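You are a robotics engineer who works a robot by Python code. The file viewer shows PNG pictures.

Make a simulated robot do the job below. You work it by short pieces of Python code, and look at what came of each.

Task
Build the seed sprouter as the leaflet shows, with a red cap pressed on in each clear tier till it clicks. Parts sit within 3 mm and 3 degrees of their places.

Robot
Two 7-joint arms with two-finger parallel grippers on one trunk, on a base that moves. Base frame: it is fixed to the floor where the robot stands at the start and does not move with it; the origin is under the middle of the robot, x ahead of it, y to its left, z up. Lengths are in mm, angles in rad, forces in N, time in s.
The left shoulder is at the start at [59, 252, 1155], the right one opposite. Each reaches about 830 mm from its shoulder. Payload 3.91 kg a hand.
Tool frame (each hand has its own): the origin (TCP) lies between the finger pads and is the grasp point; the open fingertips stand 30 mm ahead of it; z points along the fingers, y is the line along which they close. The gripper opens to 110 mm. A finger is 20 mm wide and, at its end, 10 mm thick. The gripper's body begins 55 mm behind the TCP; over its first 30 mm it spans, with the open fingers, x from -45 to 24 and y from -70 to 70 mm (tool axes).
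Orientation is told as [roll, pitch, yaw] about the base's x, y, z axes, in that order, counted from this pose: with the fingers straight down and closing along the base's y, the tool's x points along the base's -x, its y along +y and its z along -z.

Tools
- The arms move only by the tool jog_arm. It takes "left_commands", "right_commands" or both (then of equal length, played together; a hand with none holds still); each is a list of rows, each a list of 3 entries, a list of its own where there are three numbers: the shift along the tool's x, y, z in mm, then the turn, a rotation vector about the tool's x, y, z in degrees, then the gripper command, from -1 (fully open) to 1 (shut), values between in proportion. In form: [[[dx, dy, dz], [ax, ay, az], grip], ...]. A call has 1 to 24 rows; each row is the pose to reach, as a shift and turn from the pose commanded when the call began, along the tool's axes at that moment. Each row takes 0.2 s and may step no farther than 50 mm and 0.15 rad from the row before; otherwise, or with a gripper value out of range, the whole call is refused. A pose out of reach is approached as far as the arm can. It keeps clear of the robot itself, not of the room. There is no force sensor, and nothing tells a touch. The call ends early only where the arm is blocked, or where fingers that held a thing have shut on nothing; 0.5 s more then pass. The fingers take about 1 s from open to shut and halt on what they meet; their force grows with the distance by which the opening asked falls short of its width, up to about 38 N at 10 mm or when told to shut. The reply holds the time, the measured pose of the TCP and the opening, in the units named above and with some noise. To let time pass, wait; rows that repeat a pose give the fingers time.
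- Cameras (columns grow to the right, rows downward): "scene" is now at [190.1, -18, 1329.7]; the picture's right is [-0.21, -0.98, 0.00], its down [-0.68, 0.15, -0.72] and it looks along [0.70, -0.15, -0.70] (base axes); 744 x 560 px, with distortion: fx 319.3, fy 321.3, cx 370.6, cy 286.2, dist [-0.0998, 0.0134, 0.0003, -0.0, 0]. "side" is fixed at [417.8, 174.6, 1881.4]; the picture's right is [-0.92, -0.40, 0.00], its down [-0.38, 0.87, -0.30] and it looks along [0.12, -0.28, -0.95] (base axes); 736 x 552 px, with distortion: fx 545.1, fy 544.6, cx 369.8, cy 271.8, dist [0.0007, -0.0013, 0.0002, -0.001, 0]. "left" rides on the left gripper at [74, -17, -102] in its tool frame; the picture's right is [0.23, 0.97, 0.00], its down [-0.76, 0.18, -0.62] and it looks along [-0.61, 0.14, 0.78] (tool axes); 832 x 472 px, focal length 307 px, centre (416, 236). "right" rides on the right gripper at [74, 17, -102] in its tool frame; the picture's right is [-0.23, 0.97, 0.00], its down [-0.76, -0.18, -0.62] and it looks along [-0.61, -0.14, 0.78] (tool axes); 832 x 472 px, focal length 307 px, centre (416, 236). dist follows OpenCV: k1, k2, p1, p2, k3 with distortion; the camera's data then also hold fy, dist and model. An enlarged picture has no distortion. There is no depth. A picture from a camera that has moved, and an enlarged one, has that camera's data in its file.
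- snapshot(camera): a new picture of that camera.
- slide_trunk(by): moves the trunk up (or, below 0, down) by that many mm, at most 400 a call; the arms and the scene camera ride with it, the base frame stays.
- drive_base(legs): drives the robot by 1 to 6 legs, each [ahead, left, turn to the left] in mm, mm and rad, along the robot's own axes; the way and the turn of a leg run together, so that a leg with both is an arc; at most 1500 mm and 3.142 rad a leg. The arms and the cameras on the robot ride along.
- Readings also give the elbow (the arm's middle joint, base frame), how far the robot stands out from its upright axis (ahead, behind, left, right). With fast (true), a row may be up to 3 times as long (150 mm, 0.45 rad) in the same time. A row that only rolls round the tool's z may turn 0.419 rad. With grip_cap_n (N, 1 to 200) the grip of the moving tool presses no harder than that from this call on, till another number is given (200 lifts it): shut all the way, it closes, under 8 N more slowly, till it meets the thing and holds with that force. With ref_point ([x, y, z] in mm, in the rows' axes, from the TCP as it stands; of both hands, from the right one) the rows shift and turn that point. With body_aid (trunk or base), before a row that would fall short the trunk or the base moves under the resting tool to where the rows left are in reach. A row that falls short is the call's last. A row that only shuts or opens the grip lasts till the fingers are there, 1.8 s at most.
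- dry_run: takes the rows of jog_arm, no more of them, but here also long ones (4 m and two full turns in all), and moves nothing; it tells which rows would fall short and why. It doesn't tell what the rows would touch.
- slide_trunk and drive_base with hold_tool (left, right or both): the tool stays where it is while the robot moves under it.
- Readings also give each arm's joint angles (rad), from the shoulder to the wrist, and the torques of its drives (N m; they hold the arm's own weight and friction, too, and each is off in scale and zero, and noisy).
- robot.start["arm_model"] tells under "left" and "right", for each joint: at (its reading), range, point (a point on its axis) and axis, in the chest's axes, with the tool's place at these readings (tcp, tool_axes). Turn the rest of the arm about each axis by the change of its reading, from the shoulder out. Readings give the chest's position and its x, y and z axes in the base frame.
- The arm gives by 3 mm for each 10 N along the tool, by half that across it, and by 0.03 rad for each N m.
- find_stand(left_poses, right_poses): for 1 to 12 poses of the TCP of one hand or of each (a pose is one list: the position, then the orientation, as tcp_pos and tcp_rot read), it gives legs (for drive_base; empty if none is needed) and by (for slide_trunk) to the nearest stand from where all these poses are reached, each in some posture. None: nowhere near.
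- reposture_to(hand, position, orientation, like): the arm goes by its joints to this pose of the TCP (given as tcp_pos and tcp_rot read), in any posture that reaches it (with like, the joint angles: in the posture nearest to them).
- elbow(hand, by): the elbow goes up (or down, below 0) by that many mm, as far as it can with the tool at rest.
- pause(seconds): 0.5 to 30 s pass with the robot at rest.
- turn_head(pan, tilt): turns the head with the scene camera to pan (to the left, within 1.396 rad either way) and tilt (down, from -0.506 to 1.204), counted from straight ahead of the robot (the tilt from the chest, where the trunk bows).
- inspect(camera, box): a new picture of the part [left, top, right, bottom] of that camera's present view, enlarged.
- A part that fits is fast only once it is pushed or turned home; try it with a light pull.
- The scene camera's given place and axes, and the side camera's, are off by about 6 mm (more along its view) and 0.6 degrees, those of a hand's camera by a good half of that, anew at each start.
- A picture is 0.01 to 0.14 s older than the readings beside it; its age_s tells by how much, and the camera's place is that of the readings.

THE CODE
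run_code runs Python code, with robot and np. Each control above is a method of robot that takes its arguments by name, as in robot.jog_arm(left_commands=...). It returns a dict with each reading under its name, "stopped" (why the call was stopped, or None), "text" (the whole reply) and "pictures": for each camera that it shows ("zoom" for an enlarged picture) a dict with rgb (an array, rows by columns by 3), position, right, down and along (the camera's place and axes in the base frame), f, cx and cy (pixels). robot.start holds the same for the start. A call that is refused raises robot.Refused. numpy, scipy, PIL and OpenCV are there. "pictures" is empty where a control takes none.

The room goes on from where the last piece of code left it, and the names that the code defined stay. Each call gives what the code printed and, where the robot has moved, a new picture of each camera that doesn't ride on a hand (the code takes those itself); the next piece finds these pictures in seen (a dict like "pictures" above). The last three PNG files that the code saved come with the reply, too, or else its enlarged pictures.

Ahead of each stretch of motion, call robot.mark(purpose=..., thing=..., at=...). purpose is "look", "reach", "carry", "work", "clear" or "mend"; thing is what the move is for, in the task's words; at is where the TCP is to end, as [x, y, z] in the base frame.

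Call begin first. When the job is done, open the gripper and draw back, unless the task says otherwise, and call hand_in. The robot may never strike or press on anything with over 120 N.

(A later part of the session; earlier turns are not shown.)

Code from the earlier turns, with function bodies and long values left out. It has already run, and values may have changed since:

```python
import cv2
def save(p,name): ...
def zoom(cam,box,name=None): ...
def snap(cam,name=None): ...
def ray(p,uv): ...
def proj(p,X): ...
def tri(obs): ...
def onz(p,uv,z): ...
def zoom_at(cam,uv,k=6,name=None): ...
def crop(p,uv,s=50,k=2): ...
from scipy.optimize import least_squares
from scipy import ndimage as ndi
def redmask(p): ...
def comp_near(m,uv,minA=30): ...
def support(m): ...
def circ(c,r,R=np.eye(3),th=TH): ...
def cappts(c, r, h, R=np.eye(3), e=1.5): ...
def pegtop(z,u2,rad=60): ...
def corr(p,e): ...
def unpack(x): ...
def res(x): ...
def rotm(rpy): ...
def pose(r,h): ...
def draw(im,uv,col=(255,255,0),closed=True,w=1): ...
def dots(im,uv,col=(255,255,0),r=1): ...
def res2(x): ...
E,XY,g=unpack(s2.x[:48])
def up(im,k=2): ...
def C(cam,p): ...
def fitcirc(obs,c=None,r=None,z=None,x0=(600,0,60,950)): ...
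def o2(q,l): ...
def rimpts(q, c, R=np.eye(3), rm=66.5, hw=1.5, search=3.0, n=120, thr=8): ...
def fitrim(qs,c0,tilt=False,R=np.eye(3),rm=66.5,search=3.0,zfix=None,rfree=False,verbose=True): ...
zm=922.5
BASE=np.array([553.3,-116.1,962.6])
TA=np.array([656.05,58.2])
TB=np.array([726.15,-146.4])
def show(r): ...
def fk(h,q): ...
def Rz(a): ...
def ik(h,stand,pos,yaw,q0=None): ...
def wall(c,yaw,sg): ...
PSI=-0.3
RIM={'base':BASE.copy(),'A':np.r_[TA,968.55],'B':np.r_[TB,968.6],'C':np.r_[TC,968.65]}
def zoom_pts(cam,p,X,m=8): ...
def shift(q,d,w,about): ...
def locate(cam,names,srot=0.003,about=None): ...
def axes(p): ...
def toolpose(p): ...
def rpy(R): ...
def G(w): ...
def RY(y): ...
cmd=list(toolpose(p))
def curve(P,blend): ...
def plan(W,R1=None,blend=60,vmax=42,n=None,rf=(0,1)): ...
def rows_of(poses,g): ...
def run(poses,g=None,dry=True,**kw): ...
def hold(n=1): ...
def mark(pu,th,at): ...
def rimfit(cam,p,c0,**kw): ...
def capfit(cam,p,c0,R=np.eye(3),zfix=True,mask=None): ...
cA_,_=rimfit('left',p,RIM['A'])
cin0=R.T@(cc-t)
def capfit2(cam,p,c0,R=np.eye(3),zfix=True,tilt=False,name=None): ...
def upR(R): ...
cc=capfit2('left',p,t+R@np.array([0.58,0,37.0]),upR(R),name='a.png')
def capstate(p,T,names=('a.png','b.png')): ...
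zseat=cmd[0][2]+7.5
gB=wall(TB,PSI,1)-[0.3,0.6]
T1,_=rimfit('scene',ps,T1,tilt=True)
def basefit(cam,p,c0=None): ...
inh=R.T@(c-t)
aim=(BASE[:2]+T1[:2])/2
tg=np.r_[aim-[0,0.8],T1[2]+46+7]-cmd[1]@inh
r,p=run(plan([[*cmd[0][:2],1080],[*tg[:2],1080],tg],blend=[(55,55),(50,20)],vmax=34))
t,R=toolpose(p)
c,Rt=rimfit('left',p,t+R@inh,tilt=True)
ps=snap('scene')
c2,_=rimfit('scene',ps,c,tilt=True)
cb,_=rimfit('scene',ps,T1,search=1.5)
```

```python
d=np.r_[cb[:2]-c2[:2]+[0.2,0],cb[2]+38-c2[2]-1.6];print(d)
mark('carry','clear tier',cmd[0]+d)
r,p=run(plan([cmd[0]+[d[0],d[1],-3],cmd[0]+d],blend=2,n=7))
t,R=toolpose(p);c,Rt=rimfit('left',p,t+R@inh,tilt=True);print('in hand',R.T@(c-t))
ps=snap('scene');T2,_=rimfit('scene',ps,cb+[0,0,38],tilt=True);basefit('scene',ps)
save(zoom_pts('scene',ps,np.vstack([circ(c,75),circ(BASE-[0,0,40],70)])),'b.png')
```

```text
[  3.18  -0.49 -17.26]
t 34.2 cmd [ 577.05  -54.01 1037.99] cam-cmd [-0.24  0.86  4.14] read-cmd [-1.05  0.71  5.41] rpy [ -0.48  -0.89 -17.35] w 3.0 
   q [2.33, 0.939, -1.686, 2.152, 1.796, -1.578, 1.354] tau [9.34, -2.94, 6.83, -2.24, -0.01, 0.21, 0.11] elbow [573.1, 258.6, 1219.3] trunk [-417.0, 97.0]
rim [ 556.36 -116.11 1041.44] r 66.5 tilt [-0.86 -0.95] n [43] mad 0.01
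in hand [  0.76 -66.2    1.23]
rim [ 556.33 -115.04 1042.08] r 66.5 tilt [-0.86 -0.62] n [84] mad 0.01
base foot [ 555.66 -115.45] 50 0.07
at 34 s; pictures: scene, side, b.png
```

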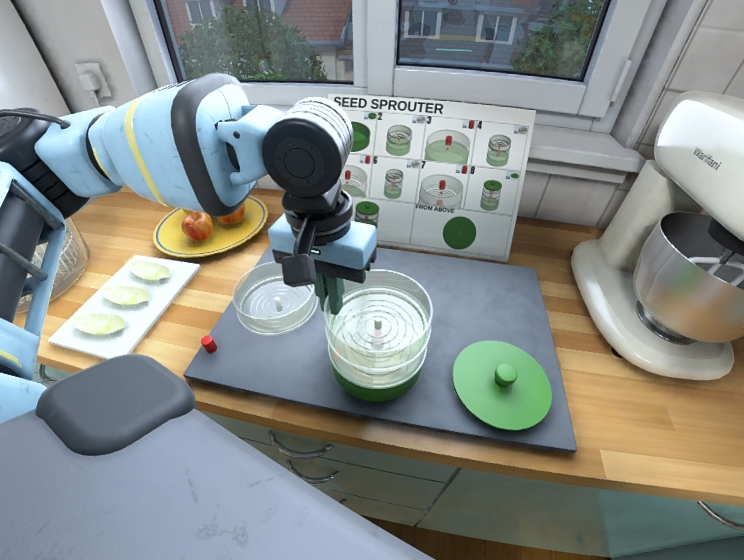

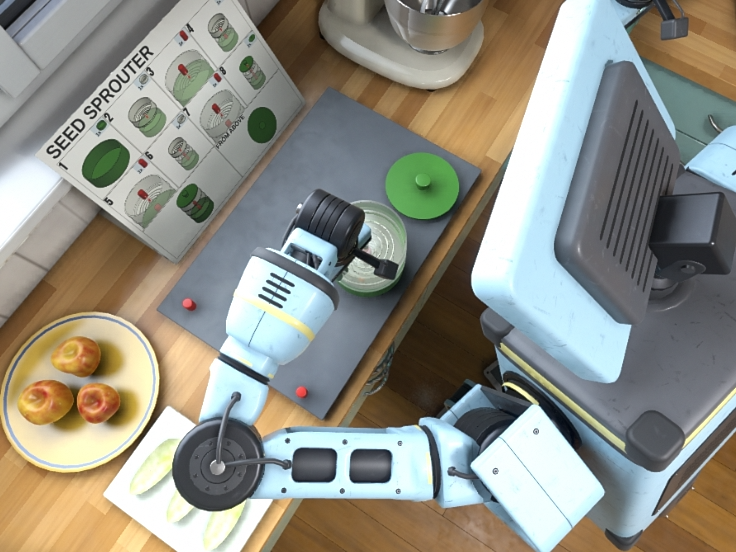

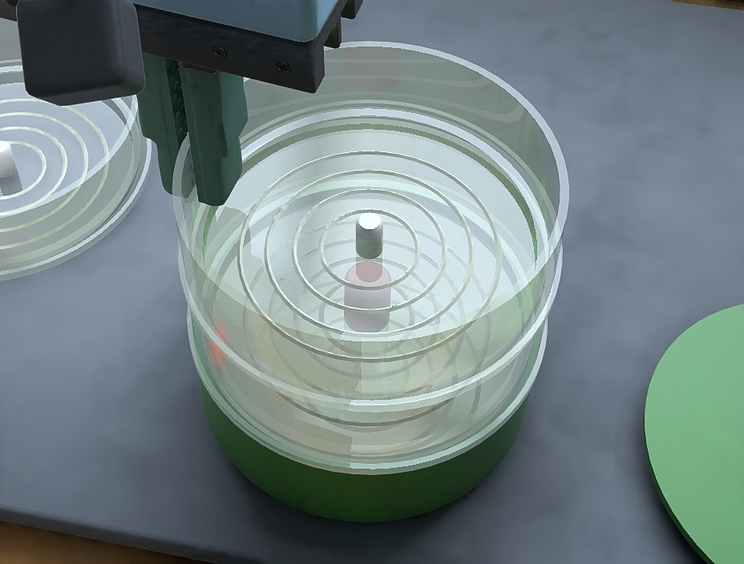

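```python
rimfit('scene',ps,cb+[0.8,0.2,0],search=1.5,tilt=True)
tg=cmd[0]+[-1.3,0,0.6]
mark('carry','clear tier',tg)
r,p=run(plan([tg],n=2))
t,R=toolpose(p);c,Rt=rimfit('left',p,t+R@inh,tilt=True);print('in hand',R.T@(c-t))
ps=snap('scene');T2,_=rimfit('scene',ps,cb+[0,0,39],tilt=True);basefit('scene',ps)
save(zoom_pts('scene',ps,np.vstack([circ(c,75),circ(BASE-[0,0,40],70)])),'b.png')
```

```text
rim [ 556.14 -115.57 1000.73] r 66.5 tilt [-0.04  0.18] n [92] mad 0.09
t 34.8 cmd [ 575.75  -54.01 1038.59] cam-cmd [0.61 0.8  3.56] read-cmd [-0.25  0.61  4.71] rpy [ -0.45  -0.9  -17.28] w 3.0 
   q [2.33, 0.939, -1.684, 2.154, 1.794, -1.578, 1.36] tau [10.53, -2.97, 7.14, -1.87, 0.25, -0.01, 0.09] elbow [573.6, 257.3, 1218.0] trunk [-417.0, 97.0]
rim [ 556.01 -116.23 1041.56] r 66.5 tilt [-0.88 -0.99] n [44] mad 0.03
in hand [  0.71 -66.22   1.1 ]
rim [ 556.53 -115.51 1041.74] r 66.5 tilt [-0.9  -0.73] n [85] mad 0.09
base foot [ 555.75 -115.84] 50 0.08
at 35 s; pictures: scene, side, b.png
```

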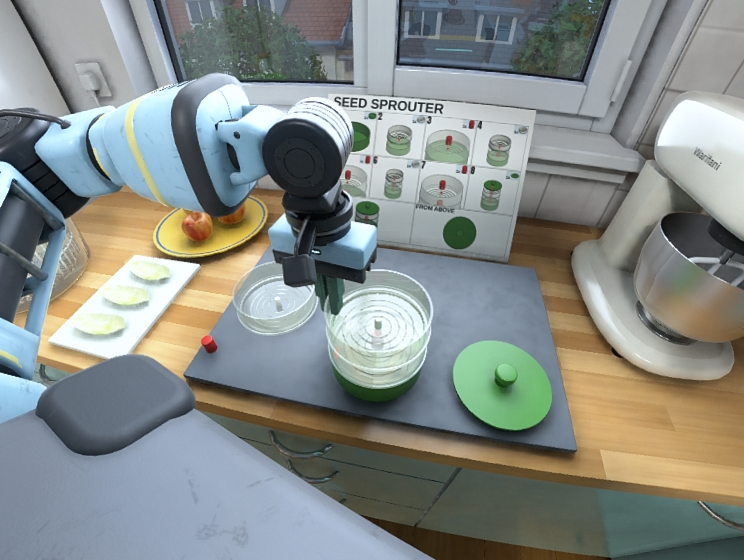

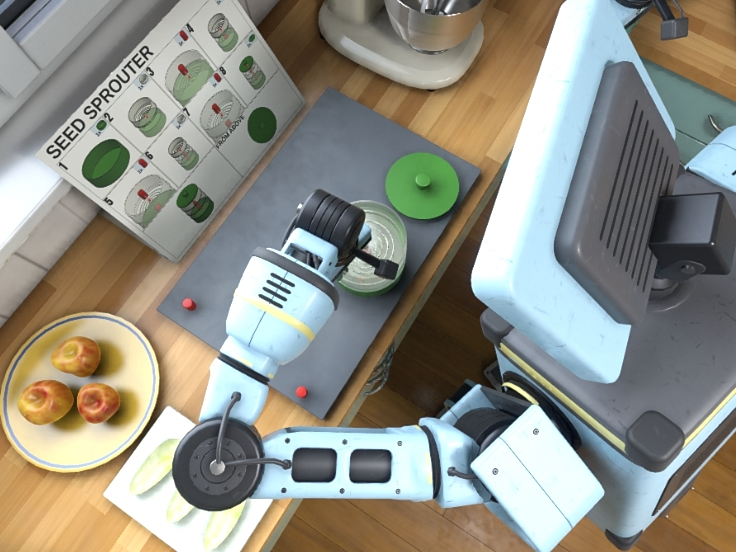

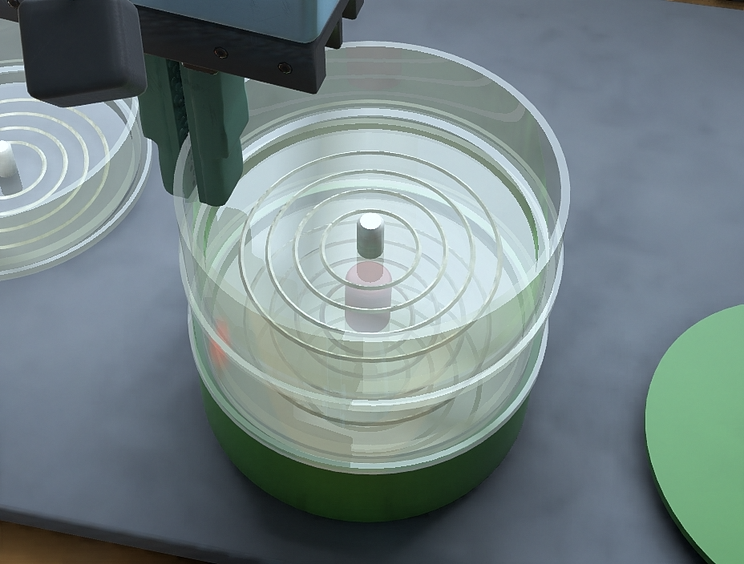

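```python
tg=cmd[0]+[0.4,0,5.5]
mark('mend','clear tier',tg)
r,p=run(plan([tg],n=3))
t,R=toolpose(p);c,Rt=rimfit('left',p,t+R@inh,tilt=True);print('in hand',R.T@(c-t))
ps=snap('scene');c2,_=rimfit('scene',ps,cb+[1,0,42],tilt=True);bf=basefit('scene',ps);cb,_=rimfit('scene',ps,np.r_[bf,1000.8],search=1.5)
save(zoom_pts('scene',ps,np.vstack([circ(c,75),circ(BASE-[0,0,40],70)])),'b.png')
save(zoom_pts('scene',ps,[[650,115,915],[650,135,945]]),'a.png')
```

```text
t 35.7 cmd [ 576.15  -54.01 1044.09] cam-cmd [ 0.54  0.16 -1.03] read-cmd [ 0.45 -0.39  0.11] rpy [  0.12   0.14 -17.33] w 3.0 
   q [2.334, 0.927, -1.682, 2.14, 1.815, -1.595, 1.358] tau [13.5, -2.17, 10.01, -2.77, 0.05, 0.02, 0.06] elbow [575.5, 253.4, 1219.6] trunk [-417.0, 97.0]
rim [ 556.29 -116.87 1041.33] r 66.5 tilt [-0.04 -0.23] n [47] mad 0.01
in hand [  0.69 -66.24   1.58]
rim [ 555.76 -116.66 1042.58] r 66.5 tilt [ 0.09 -0.05] n [87] mad 0.01
base foot [ 555.59 -115.78] 50 0.06
rim [ 555.92 -116.11 1000.64] r 66.5 tilt [-0.  0.] n [85] mad 0.11
at 36 s; pictures: scene, side, b.png, a.png
```

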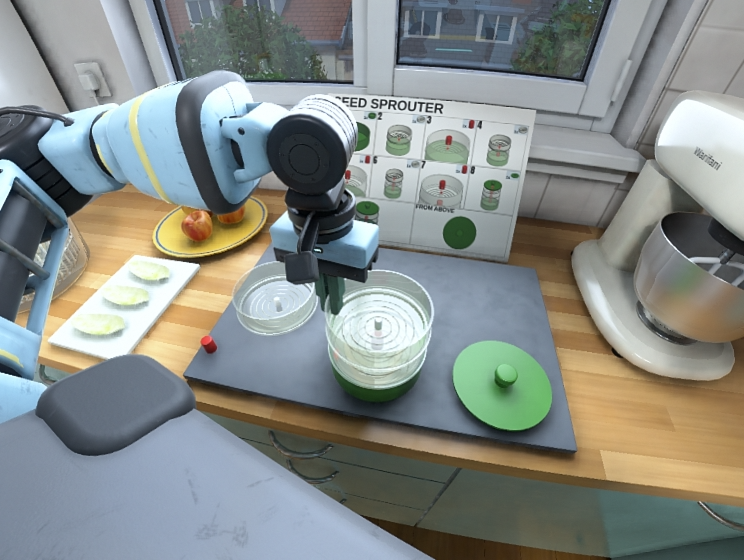

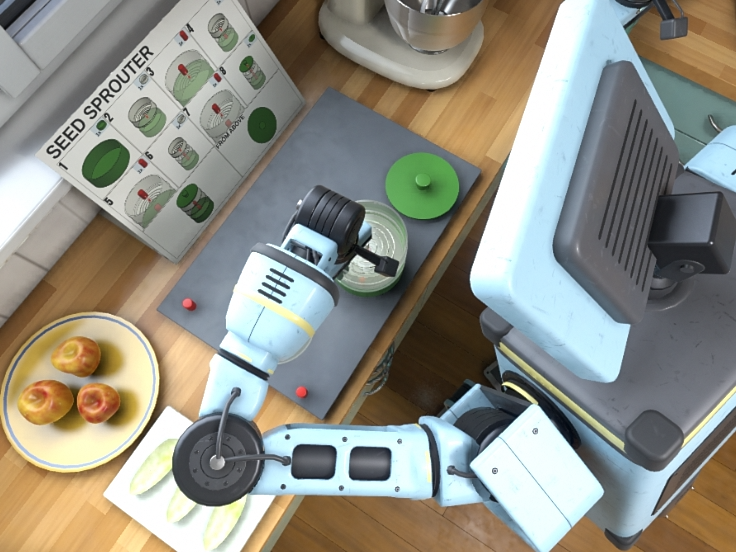

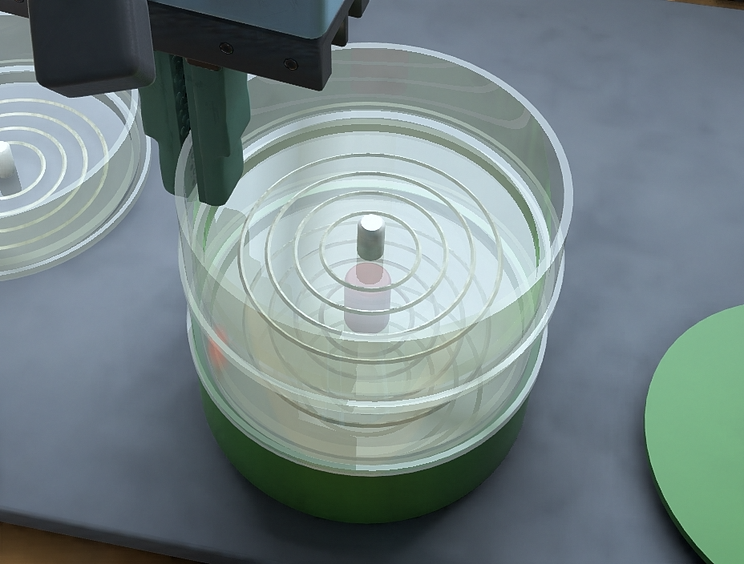

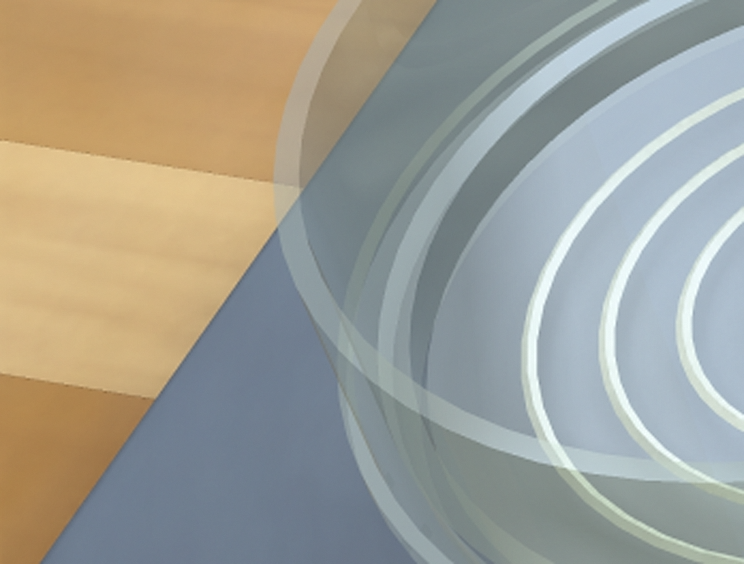

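```python
tg=cmd[0]+[-0.2,0.25,-5.6]
mark('carry','clear tier',tg)
r,p=run(plan([tg],n=4))
t,R=toolpose(p);c,Rt=rimfit('left',p,t+R@inh,tilt=True);print('in hand',R.T@(c-t))
ps=snap('scene');T2,_=rimfit('scene',ps,cb+[0,0,39],tilt=True);bf=basefit('scene',ps)
save(zoom_pts('scene',ps,np.vstack([circ(c,75),circ(BASE-[0,0,40],70)])),'b.png')
```

```text
t 36.6 cmd [ 575.95  -53.76 1038.49] cam-cmd [-0.08  0.01  0.73] read-cmd [ 0.25 -0.44  1.71] rpy [  0.08   0.08 -17.34] w 3.0 
   q [2.323, 0.929, -1.686, 2.143, 1.805, -1.587, 1.356] tau [12.81, -2.32, 9.45, -2.57, 0.02, -0.09, 0.07] elbow [574.2, 253.2, 1218.3] trunk [-417.0, 97.0]
rim [ 555.51 -116.85 1037.63] r 66.5 tilt [ 0.06 -0.29] n [46] mad 0.02
in hand [  0.63 -66.3    1.5 ]
rim [ 555.79 -116.7  1038.88] r 66.5 tilt [0.04 0.  ] n [87] mad 0.01
base foot [ 555.6  -115.65] 50 0.05
at 37 s; pictures: scene, side, b.png
```

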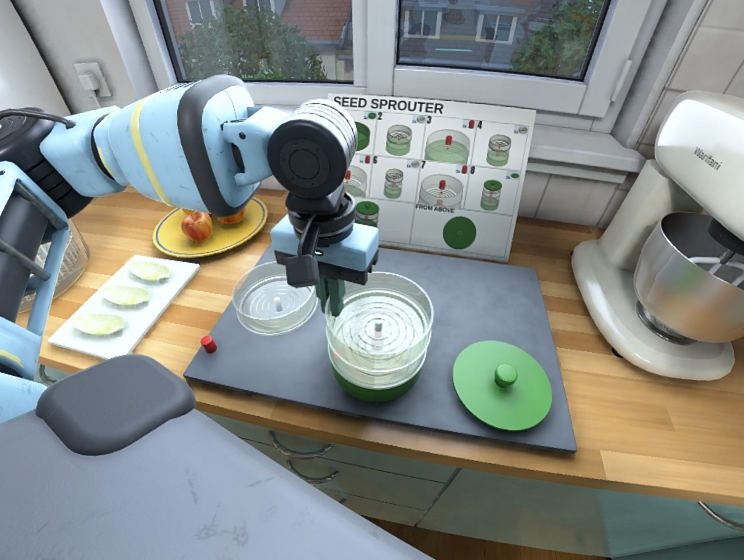

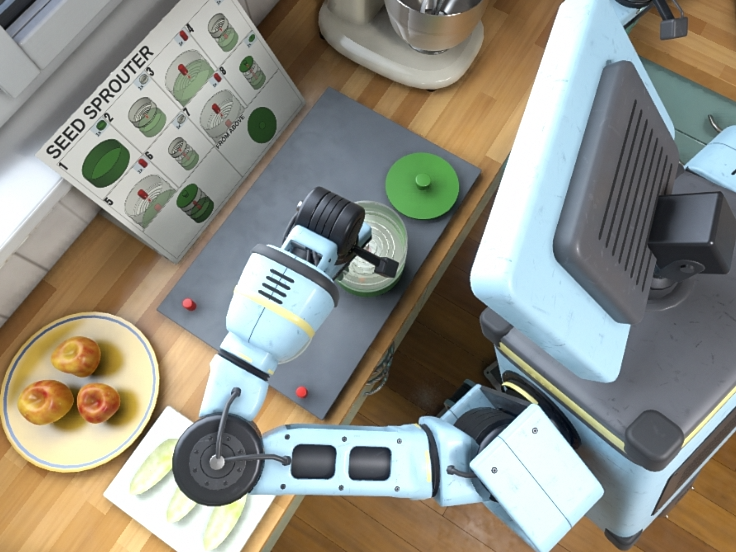

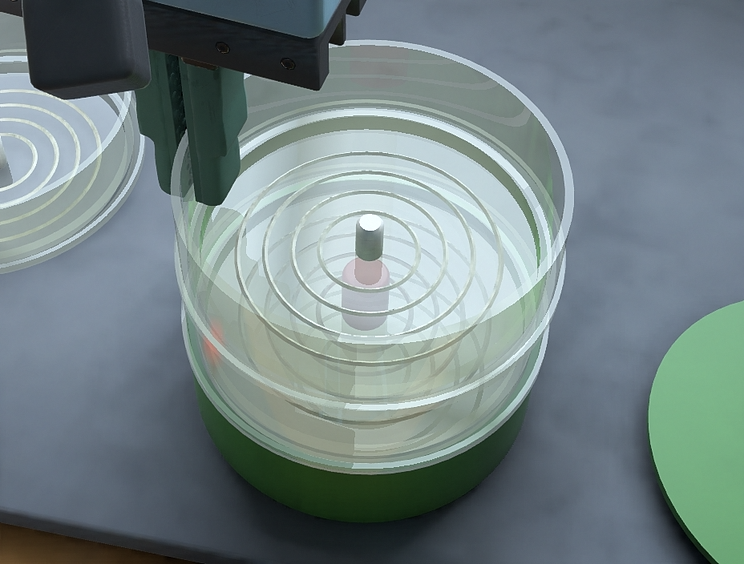

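```python
mark('clear','clear tier',cmd[0])
r,p=run(hold(),G(32),dry=False)
cL=XY['capL']-[0,0.6];tg=np.r_[cL,959.2]
mark('reach','red cap',tg)
r,p=run(plan([[*cmd[0][:2],1100],[*cL,1060],tg],blend=[(25,50),(80,65)],vmax=35))
save(p,'a.png');t,R=toolpose(p)
cA_,_=rimfit('left',p,RIM['A'])
cc=capfit2('left',p,np.array([*(XY['capL']+cA_[:2]-TA),cA_[2]-46.05]),name='b.png');cin0=R.T@(cc-t);print('in tool',cin0)
ps=snap('scene');T2,_=rimfit('scene',ps,T2,tilt=True)
```

```text
t 37.4 cmd [ 575.95  -53.76 1038.49] cam-cmd [-0.23  1.86 -0.87] read-cmd [-0.55 -0.44 -0.59] rpy [  0.     0.15 -17.3 ] w 32.2 
   q [2.321, 0.934, -1.686, 2.147, 1.803, -1.585, 1.356] tau [12.96, -1.95, 9.56, -2.4, -0.02, -0.05, 0.07] elbow [574.0, 255.4, 1217.5] trunk [-417.0, 97.0]
t 40.7 cmd [562.   144.93 959.2 ] cam-cmd [ 0.15  0.95 -0.17] read-cmd [-1.1   1.27  1.1 ] rpy [  0.07   0.15 -17.25] w 32.2 
   q [2.155, 1.644, -1.737, 2.4, 1.553, -1.571, 0.909] tau [5.47, -2.12, 8.69, -0.61, -0.04, -0.03, 0.11] elbow [424.4, 425.4, 1152.6] trunk [-417.0, 97.0]
Traceback (most recent call last):
  File "code39", line 7, in <module>
    cA_,_=rimfit('left',p,RIM['A'])
          ~~~~~~^^^^^^^^^^^^^^^^^^^
  File "code23", line 4, in rimfit
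    q=C(cam,zoom_pts(cam,p,circ(c0,70)));return fitrim([q],c0,**kw)
                                                ~~~~~~^^^^^^^^^^^^^
  File "code16", line 24, in fitrim
    s=least_squares(f,np.r_[c,w,r],loss='cauchy',f_scale=0.6 if it==0 else 0.25);c=s.x[:3];w=s.x[3:5];r=s.x[5]
  File "code16", line 22, in f
    X=O+D*(((x[:3]-O)@n)/(D@n))[:,None]
             ~~~~~^~
ValueError: operands could not be broadcast together with shapes (3,) (0,)
at 41 s; pictures: scene, side, a.png
```

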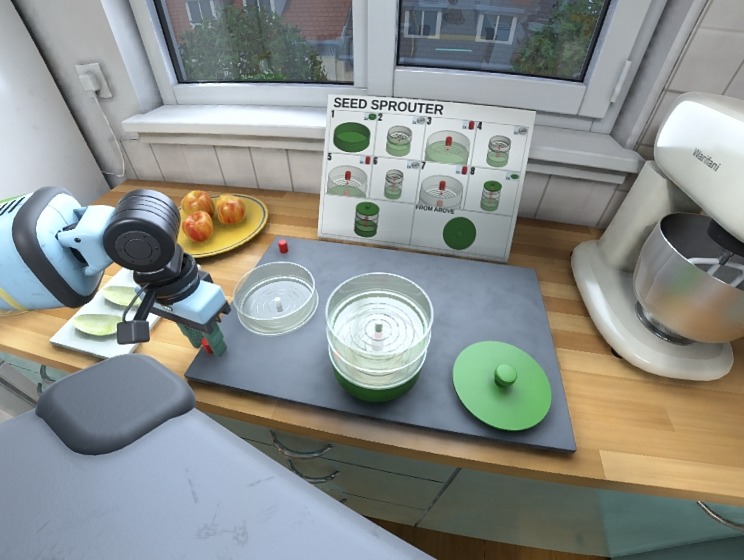

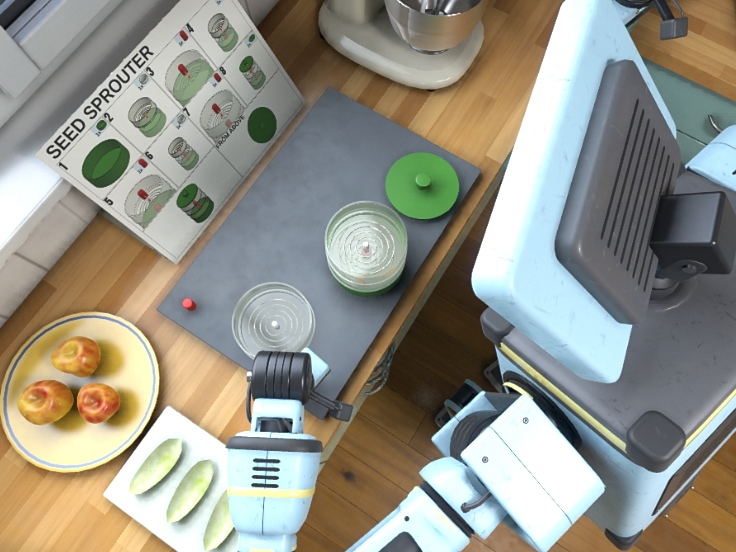

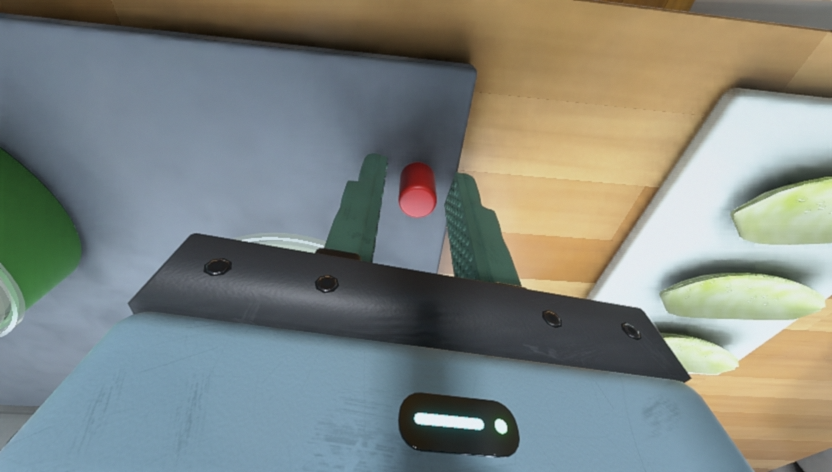

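```python
cc,_=capfit('left',p,[*XY['capL'],zm],zfix=False);a1=R.T@(cc-t)
cc=capfit2('left',p,cc,zfix=False);a2=R.T@(cc-t);print(a1,a2)
ps=snap('scene');T2,_=rimfit('scene',ps,T2,tilt=True)
cin=np.array([a1[0],-0.2,a1[2]-0.2])
assert abs(a1[0])<2.5 and abs(a1[1])<2 and abs(a1[2]-37)<2
r,p=run(hold(),1.0,dry=False);assert 13<r['left_grip_width']<19
tg=np.r_[T2[:2]+[0.6,-0.9],T2[2]-26.1+3]-cmd[1]@cin
mark('carry','red cap',tg)
r,p=run(plan([[*cmd[0][:2],1075],[*tg[:2],1105],tg],blend=[(85,90),(65,42)],vmax=36))
save(p,'c.png');d=capstate(p,T2)
```

```text
left cap [563.43 145.83 921.15] res 2.5
left cap [563.58 145.82 920.91] tilt [0. 0.] n 97 mad mm 0.03
[-1.32  0.29 37.88] [-1.47  0.32 38.12]
rim [ 555.93 -116.56 1038.79] r 66.5 tilt [-0.    0.03] n [113] mad 0.01
t 41.5 cmd [562.   144.93 959.2 ] cam-cmd [ 0.17  0.83 -0.16] read-cmd [-1.    1.17  1.2 ] rpy [  0.07   0.14 -17.25] w 17.1 
   q [2.155, 1.644, -1.737, 2.4, 1.553, -1.569, 0.909] tau [5.17, -1.76, 8.62, -0.6, -0.02, -0.06, 0.06] elbow [424.4, 425.4, 1152.6] trunk [-417.0, 97.0]
t 45.1 cmd [ 555.32 -116.88 1053.37] cam-cmd [-0.46 -0.49  0.65] read-cmd [-1.72  0.38  1.13] rpy [  0.05   0.08 -17.31] w 17.1 
   q [2.337, 0.724, -1.665, 2.063, 1.848, -1.566, 1.478] tau [13.71, -1.5, 9.33, -2.87, -0.09, 0.05, 0.08] elbow [587.7, 191.4, 1238.3] trunk [-417.0, 97.0]
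rim [ 556.67 -118.24 1037.86] r 66.5 tilt [-0. -0.] n [70] mad 0.01
left cap [ 556.28 -117.81 1016.33] tilt [ 0. -0.] n 60 mad mm 0.05
  in tool [-1.53 -0.04 37.68] | hand: cap minus peg top [-0.4   0.42  4.57] | true tcp - cmd [-1.2   1.19  1.58]
rim [ 555.72 -116.55 1038.75] r 66.5 tilt [ 0. -0.] n [74] mad 0.0
scene cap [ 555.28 -116.32 1017.22] tilt [0. 0.] n 65 mad mm 0.08
  scene: cap minus peg top [-0.44  0.23  4.57]
at 45 s; pictures: scene, side, c.png, a.png, b.png
```

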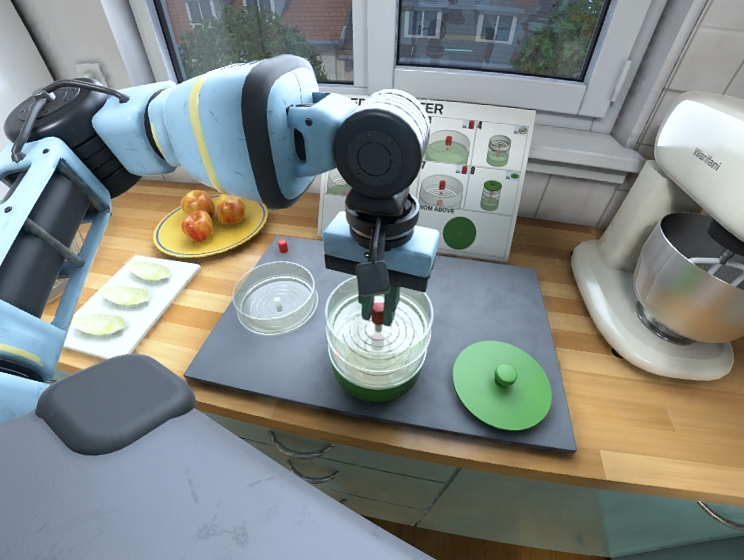

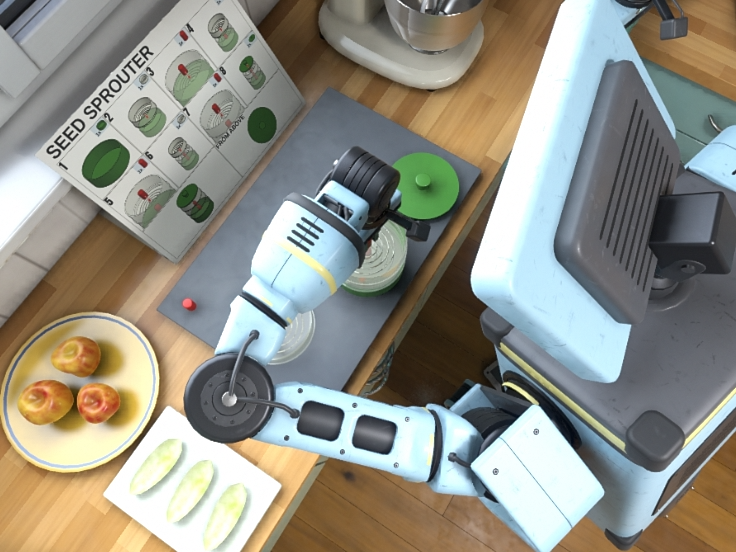

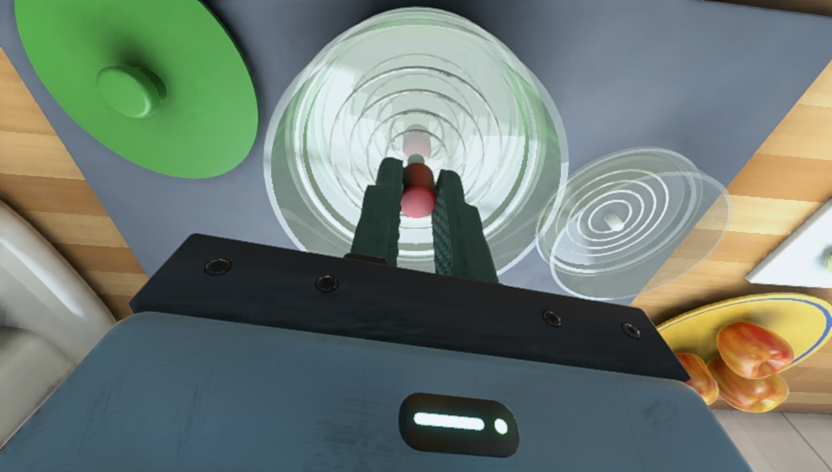

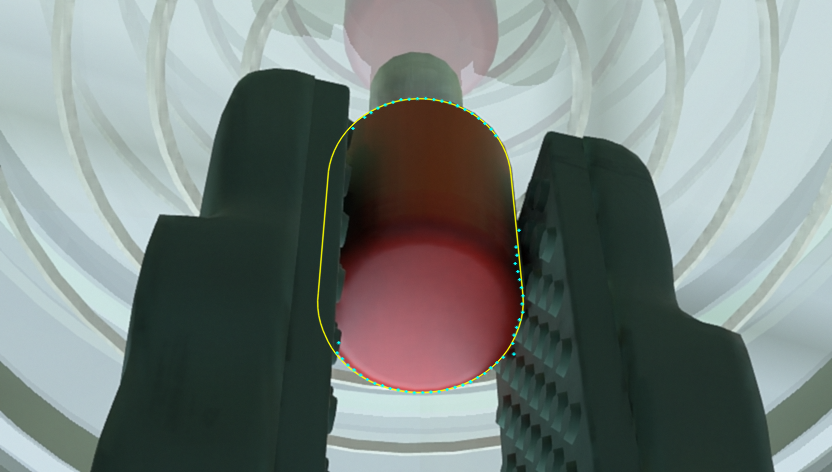

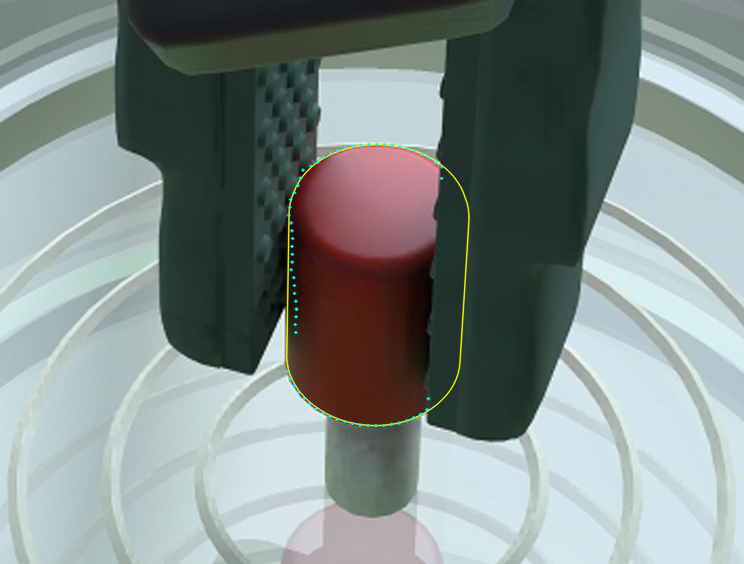

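```python
zseat=cmd[0][2]-d[2]-15.9
tg=np.r_[cmd[0][:2]+[0.1,-0.45],zseat-7.0]
mark('work','red cap',tg)
r,p=run(plan([[*tg[:2],cmd[0][2]-2.5],tg],blend=1,n=9));d=capstate(p,T2)
```

```text
t 47.1 cmd [ 555.42 -117.33 1025.9 ] cam-cmd [-1.35  0.17  5.11] read-cmd [-0.92  1.93  8.2 ] rpy [ -0.03  -0.01 -17.17] w 17.1 
   q [2.29, 0.724, -1.698, 2.075, 1.791, -1.525, 1.485] tau [9.65, -1.38, 5.3, -1.17, -0.14, 0.52, 0.09] elbow [592.3, 190.1, 1231.6] trunk [-417.0, 97.0]
rim [ 555.2  -117.62 1035.98] r 66.5 tilt [-0. -0.] n [66] mad 0.05
left cap [ 555.52 -117.65  993.32] tilt [ 0. -0.] n 55 mad mm 0.05
  in tool [-1.52 -0.02 37.68] | hand: cap minus peg top [  0.32  -0.03 -16.56] | true tcp - cmd [-0.61  1.23  7.91]
rim [ 555.64 -116.9  1038.72] r 66.5 tilt [-0. -0.] n [61] mad 0.02
scene cap [ 555.9  -117.05  996.06] tilt [ 0. -0.] n 60 mad mm 0.07
  scene: cap minus peg top [  0.26  -0.16 -16.56]
at 47 s; pictures: scene, side, a.png, b.png
```

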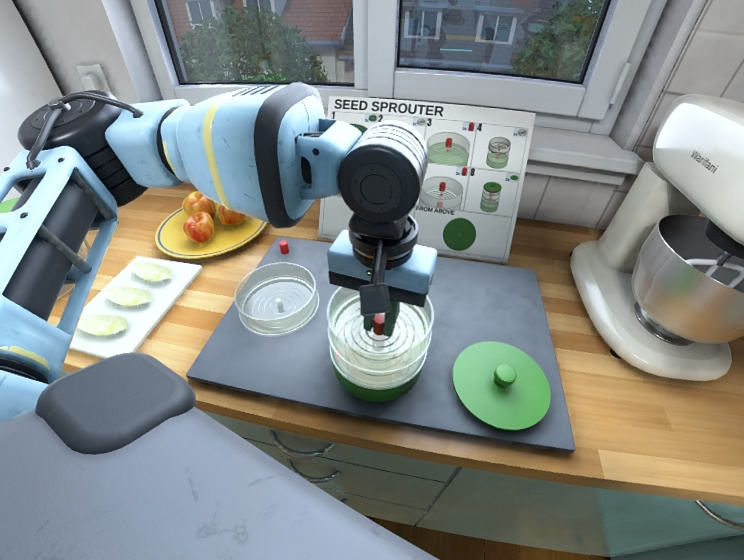

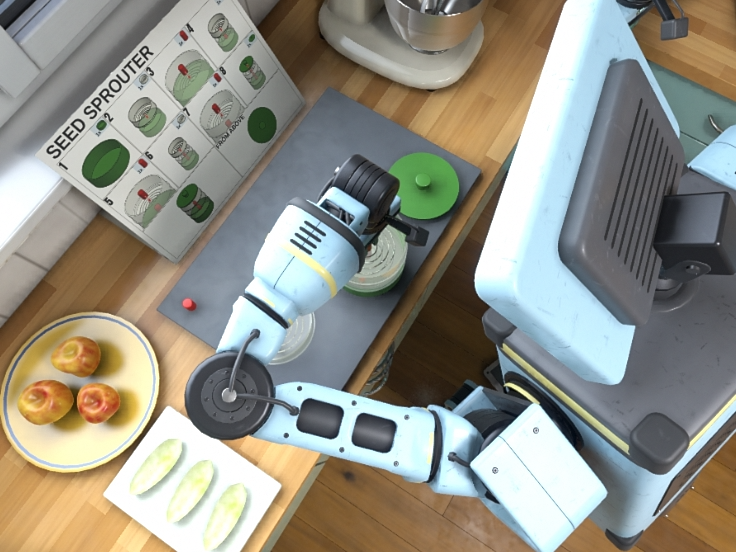

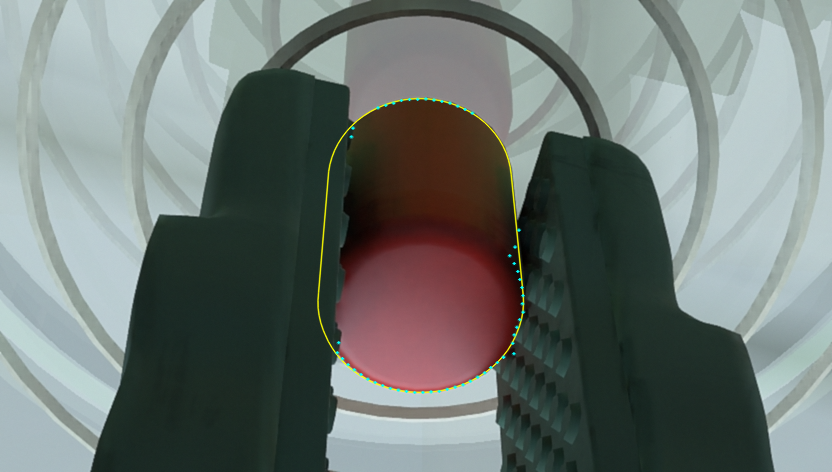

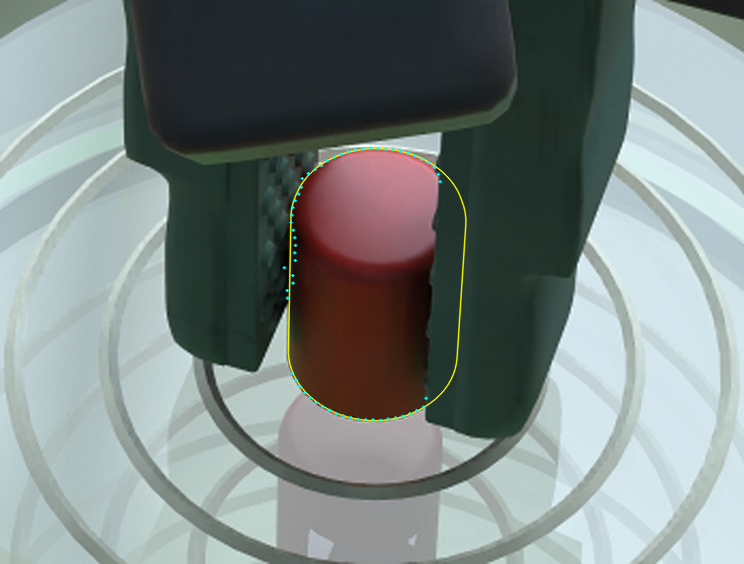

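```python
zseat=cmd[0][2]+7.91-1.8
tg=np.r_[cmd[0][:2],zseat+3.8]
mark('work','red cap',tg)
r,p=run(plan([tg],n=3));d=capstate(p,T2+[0,0,3])
ps=snap('scene');basefit('scene',ps)
```

```text
t 48.1 cmd [ 555.42 -117.33 1035.81] cam-cmd [ 0.13 -0.09 -0.29] read-cmd [ 0.18  1.03 -0.21] rpy [ -0.03   0.06 -17.31] w 17.1 
   q [2.293, 0.726, -1.691, 2.073, 1.798, -1.532, 1.484] tau [15.03, -0.43, 10.16, -2.8, 0.01, -0.08, 0.03] elbow [593.0, 188.6, 1233.0] trunk [-417.0, 97.0]
rim [ 556.57 -117.83 1040.49] r 66.5 tilt [-0. -0.] n [59] mad 0.02
left cap [ 556.95 -117.92  997.83] tilt [ 0. -0.] n 54 mad mm 0.05
  in tool [-1.52 -0.05 37.68] | hand: cap minus peg top [  0.38  -0.08 -16.56] | true tcp - cmd [-0.51  1.19  1.01]
rim [ 555.97 -116.67 1041.41] r 66.5 tilt [-0. -0.] n [62] mad 0.02
scene cap [ 556.34 -116.97  998.75] tilt [ 0. -0.] n 66 mad mm 0.08
  scene: cap minus peg top [  0.37  -0.29 -16.56]
base foot [ 555.6  -115.92] 50 0.06
at 48 s; pictures: scene, side, a.png, b.png
```

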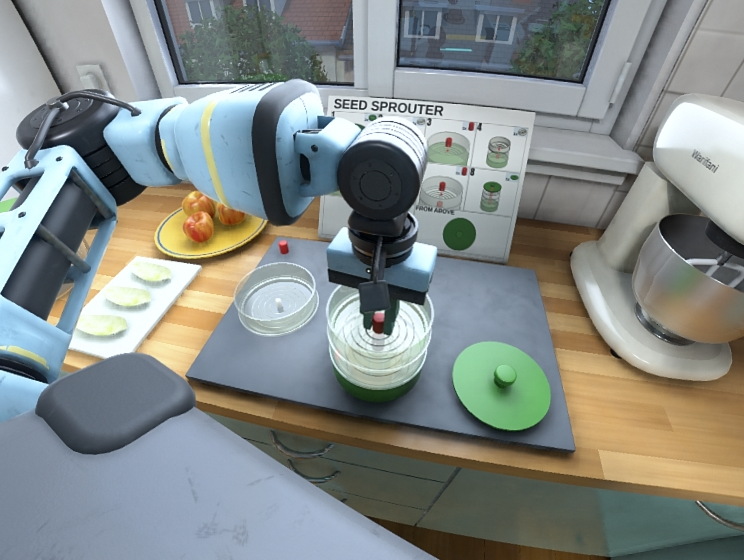

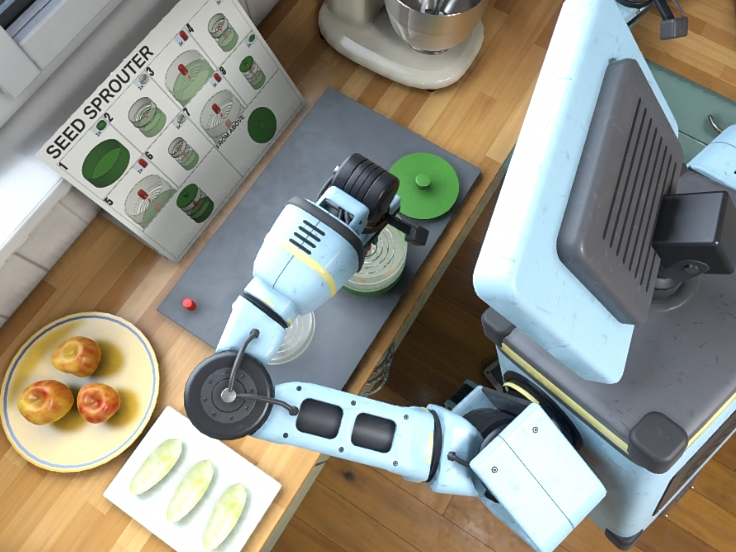

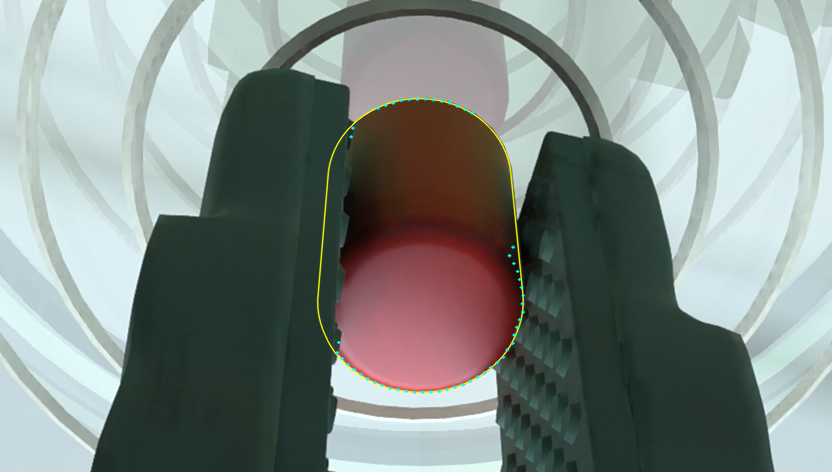

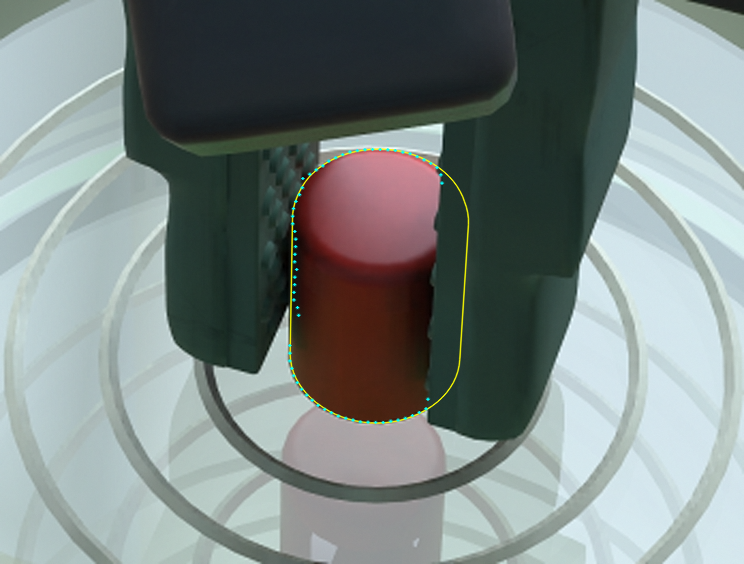

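```python
tg=np.r_[cmd[0][0]-0.2,cmd[0][1]+0.2,zseat-0.5]
mark('work','red cap',tg)
r,p=run(plan([tg],n=2))
ps=snap('scene');c,_=rimfit('scene',ps,T2);assert c[2]<1039.5
mark('clear','red cap',tg)
r,p=run(hold(),G(30),dry=False)
gA=wall(TA,PSI,1)-[0,1.3];tg=np.r_[gA,970.8]
mark('reach','clear tier',tg)
r,p=run(plan([[*cmd[0][:2],1103],[*gA,1070],tg],blend=[(38,60),(90,58)],vmax=36))
save(p,'a.png');t,R=toolpose(p)
c,_=rimfit('left',p,RIM['A']);print('in hand',R.T@(c-t))
ps=snap('scene');T2,_=rimfit('scene',ps,T2,tilt=True);bf=basefit('scene',ps)
save(zoom_pts('scene',ps,np.vstack([circ(T2,75),circ(BASE-[0,0,40],70)])),'b.png')
```

```text
t 48.7 cmd [ 555.22 -117.13 1031.51] cam-cmd [0.46 0.32 1.67] read-cmd [0.28 1.03 1.39] rpy [ -0.06   0.09 -17.35] w 17.1 
   q [2.288, 0.726, -1.695, 2.077, 1.792, -1.527, 1.487] tau [13.48, -1.53, 9.29, -2.41, 0.1, -0.02, 0.01] elbow [591.6, 188.8, 1231.9] trunk [-417.0, 97.0]
rim [ 555.73 -116.75 1039.6 ] r 66.5 tilt [-0. -0.] n [63] mad 0.07
Traceback (most recent call last):
  File "code43", line 4, in <module>
    ps=snap('scene');c,_=rimfit('scene',ps,T2);assert c[2]<1039.5
                                                      ^^^^^^^^^^^
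AssertionError
at 49 s; pictures: scene, side, 336_zoom.png
```

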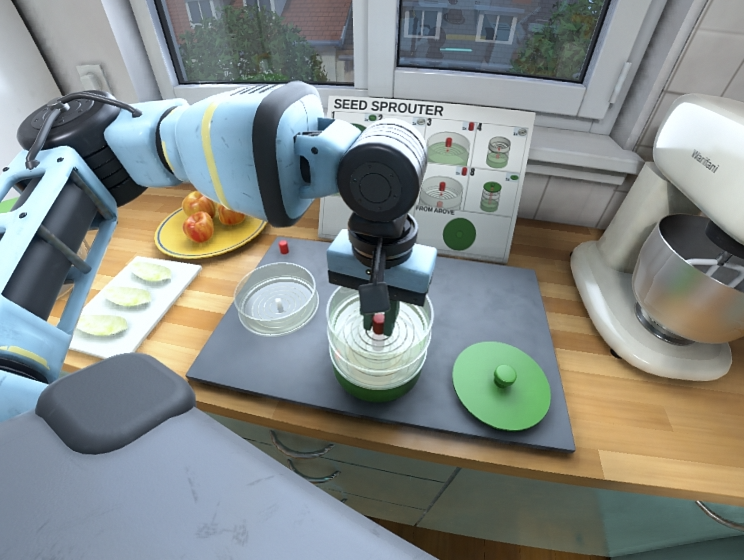

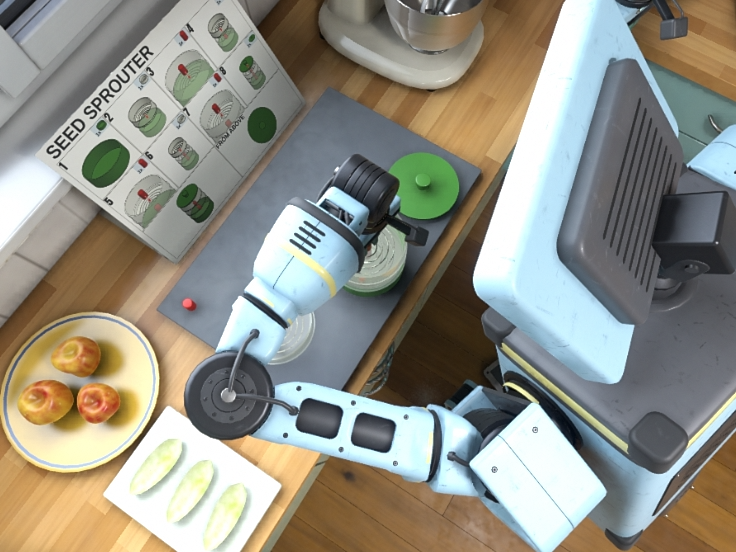

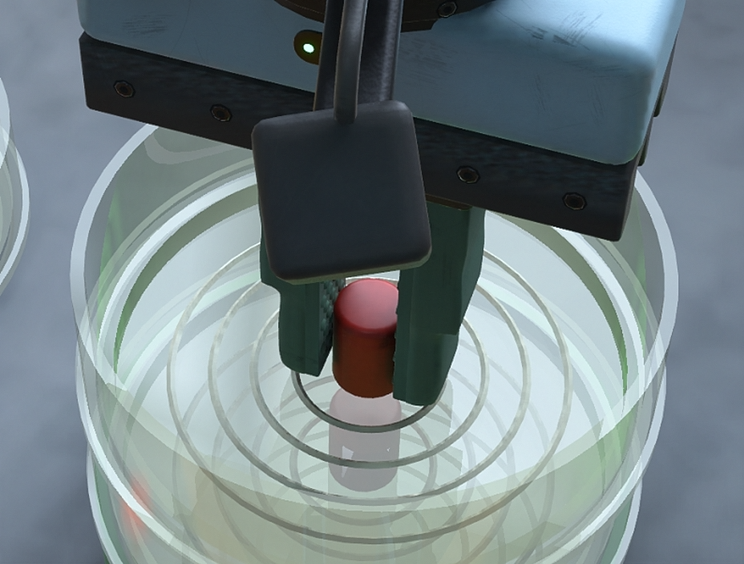

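```python
mark('clear','red cap',cmd[0])
r,p=run(hold(),G(30),dry=False)
gA=wall(TA,PSI,1)-[0,1.3];tg=np.r_[gA,970.8]
mark('reach','clear tier',tg)
r,p=run(plan([[*cmd[0][:2],1103],[*gA,1070],tg],blend=[(38,60),(90,58)],vmax=36))
save(p,'a.png');t,R=toolpose(p)
c,_=rimfit('left',p,RIM['A']);print('in hand',R.T@(c-t))
ps=snap('scene');T2,_=rimfit('scene',ps,T2,tilt=True);bf=basefit('scene',ps)
save(zoom_pts('scene',ps,np.vstack([circ(T2,75),circ(BASE-[0,0,40],70)])),'b.png')
```

```text
t 49.3 cmd [ 555.22 -117.13 1031.51] cam-cmd [0.12 0.58 0.77] read-cmd [0.08 1.13 0.49] rpy [  0.06   0.03 -17.28] w 29.8 
   q [2.286, 0.724, -1.695, 2.077, 1.791, -1.527, 1.487] tau [14.0, -0.63, 9.72, -2.07, -0.07, -0.01, 0.07] elbow [591.6, 188.8, 1231.9] trunk [-417.0, 97.0]
t 53.0 cmd [675.64 120.24 970.8 ] cam-cmd [ 0.46  1.1  -0.97] read-cmd [-0.24 -0.24  0.2 ] rpy [  0.11   0.08 -17.23] w 29.8 
   q [2.164, 1.375, -1.73, 1.974, 1.599, -1.557, 0.749] tau [9.94, -2.4, 10.2, -1.09, -0.08, -0.05, 0.1] elbow [497.6, 369.4, 1165.0] trunk [-417.0, 97.0]
rim [655.86  58.33 965.84] r 66.5 tilt [-0. -0.] n [65] mad 0.01
in hand [  0.66 -66.19   3.86]
rim [ 555.79 -116.75 1038.73] r 66.5 tilt [-0.04  0.03] n [113] mad 0.01
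base foot [ 555.68 -115.99] 50 0.05
at 53 s; pictures: scene, side, a.png, b.png
```

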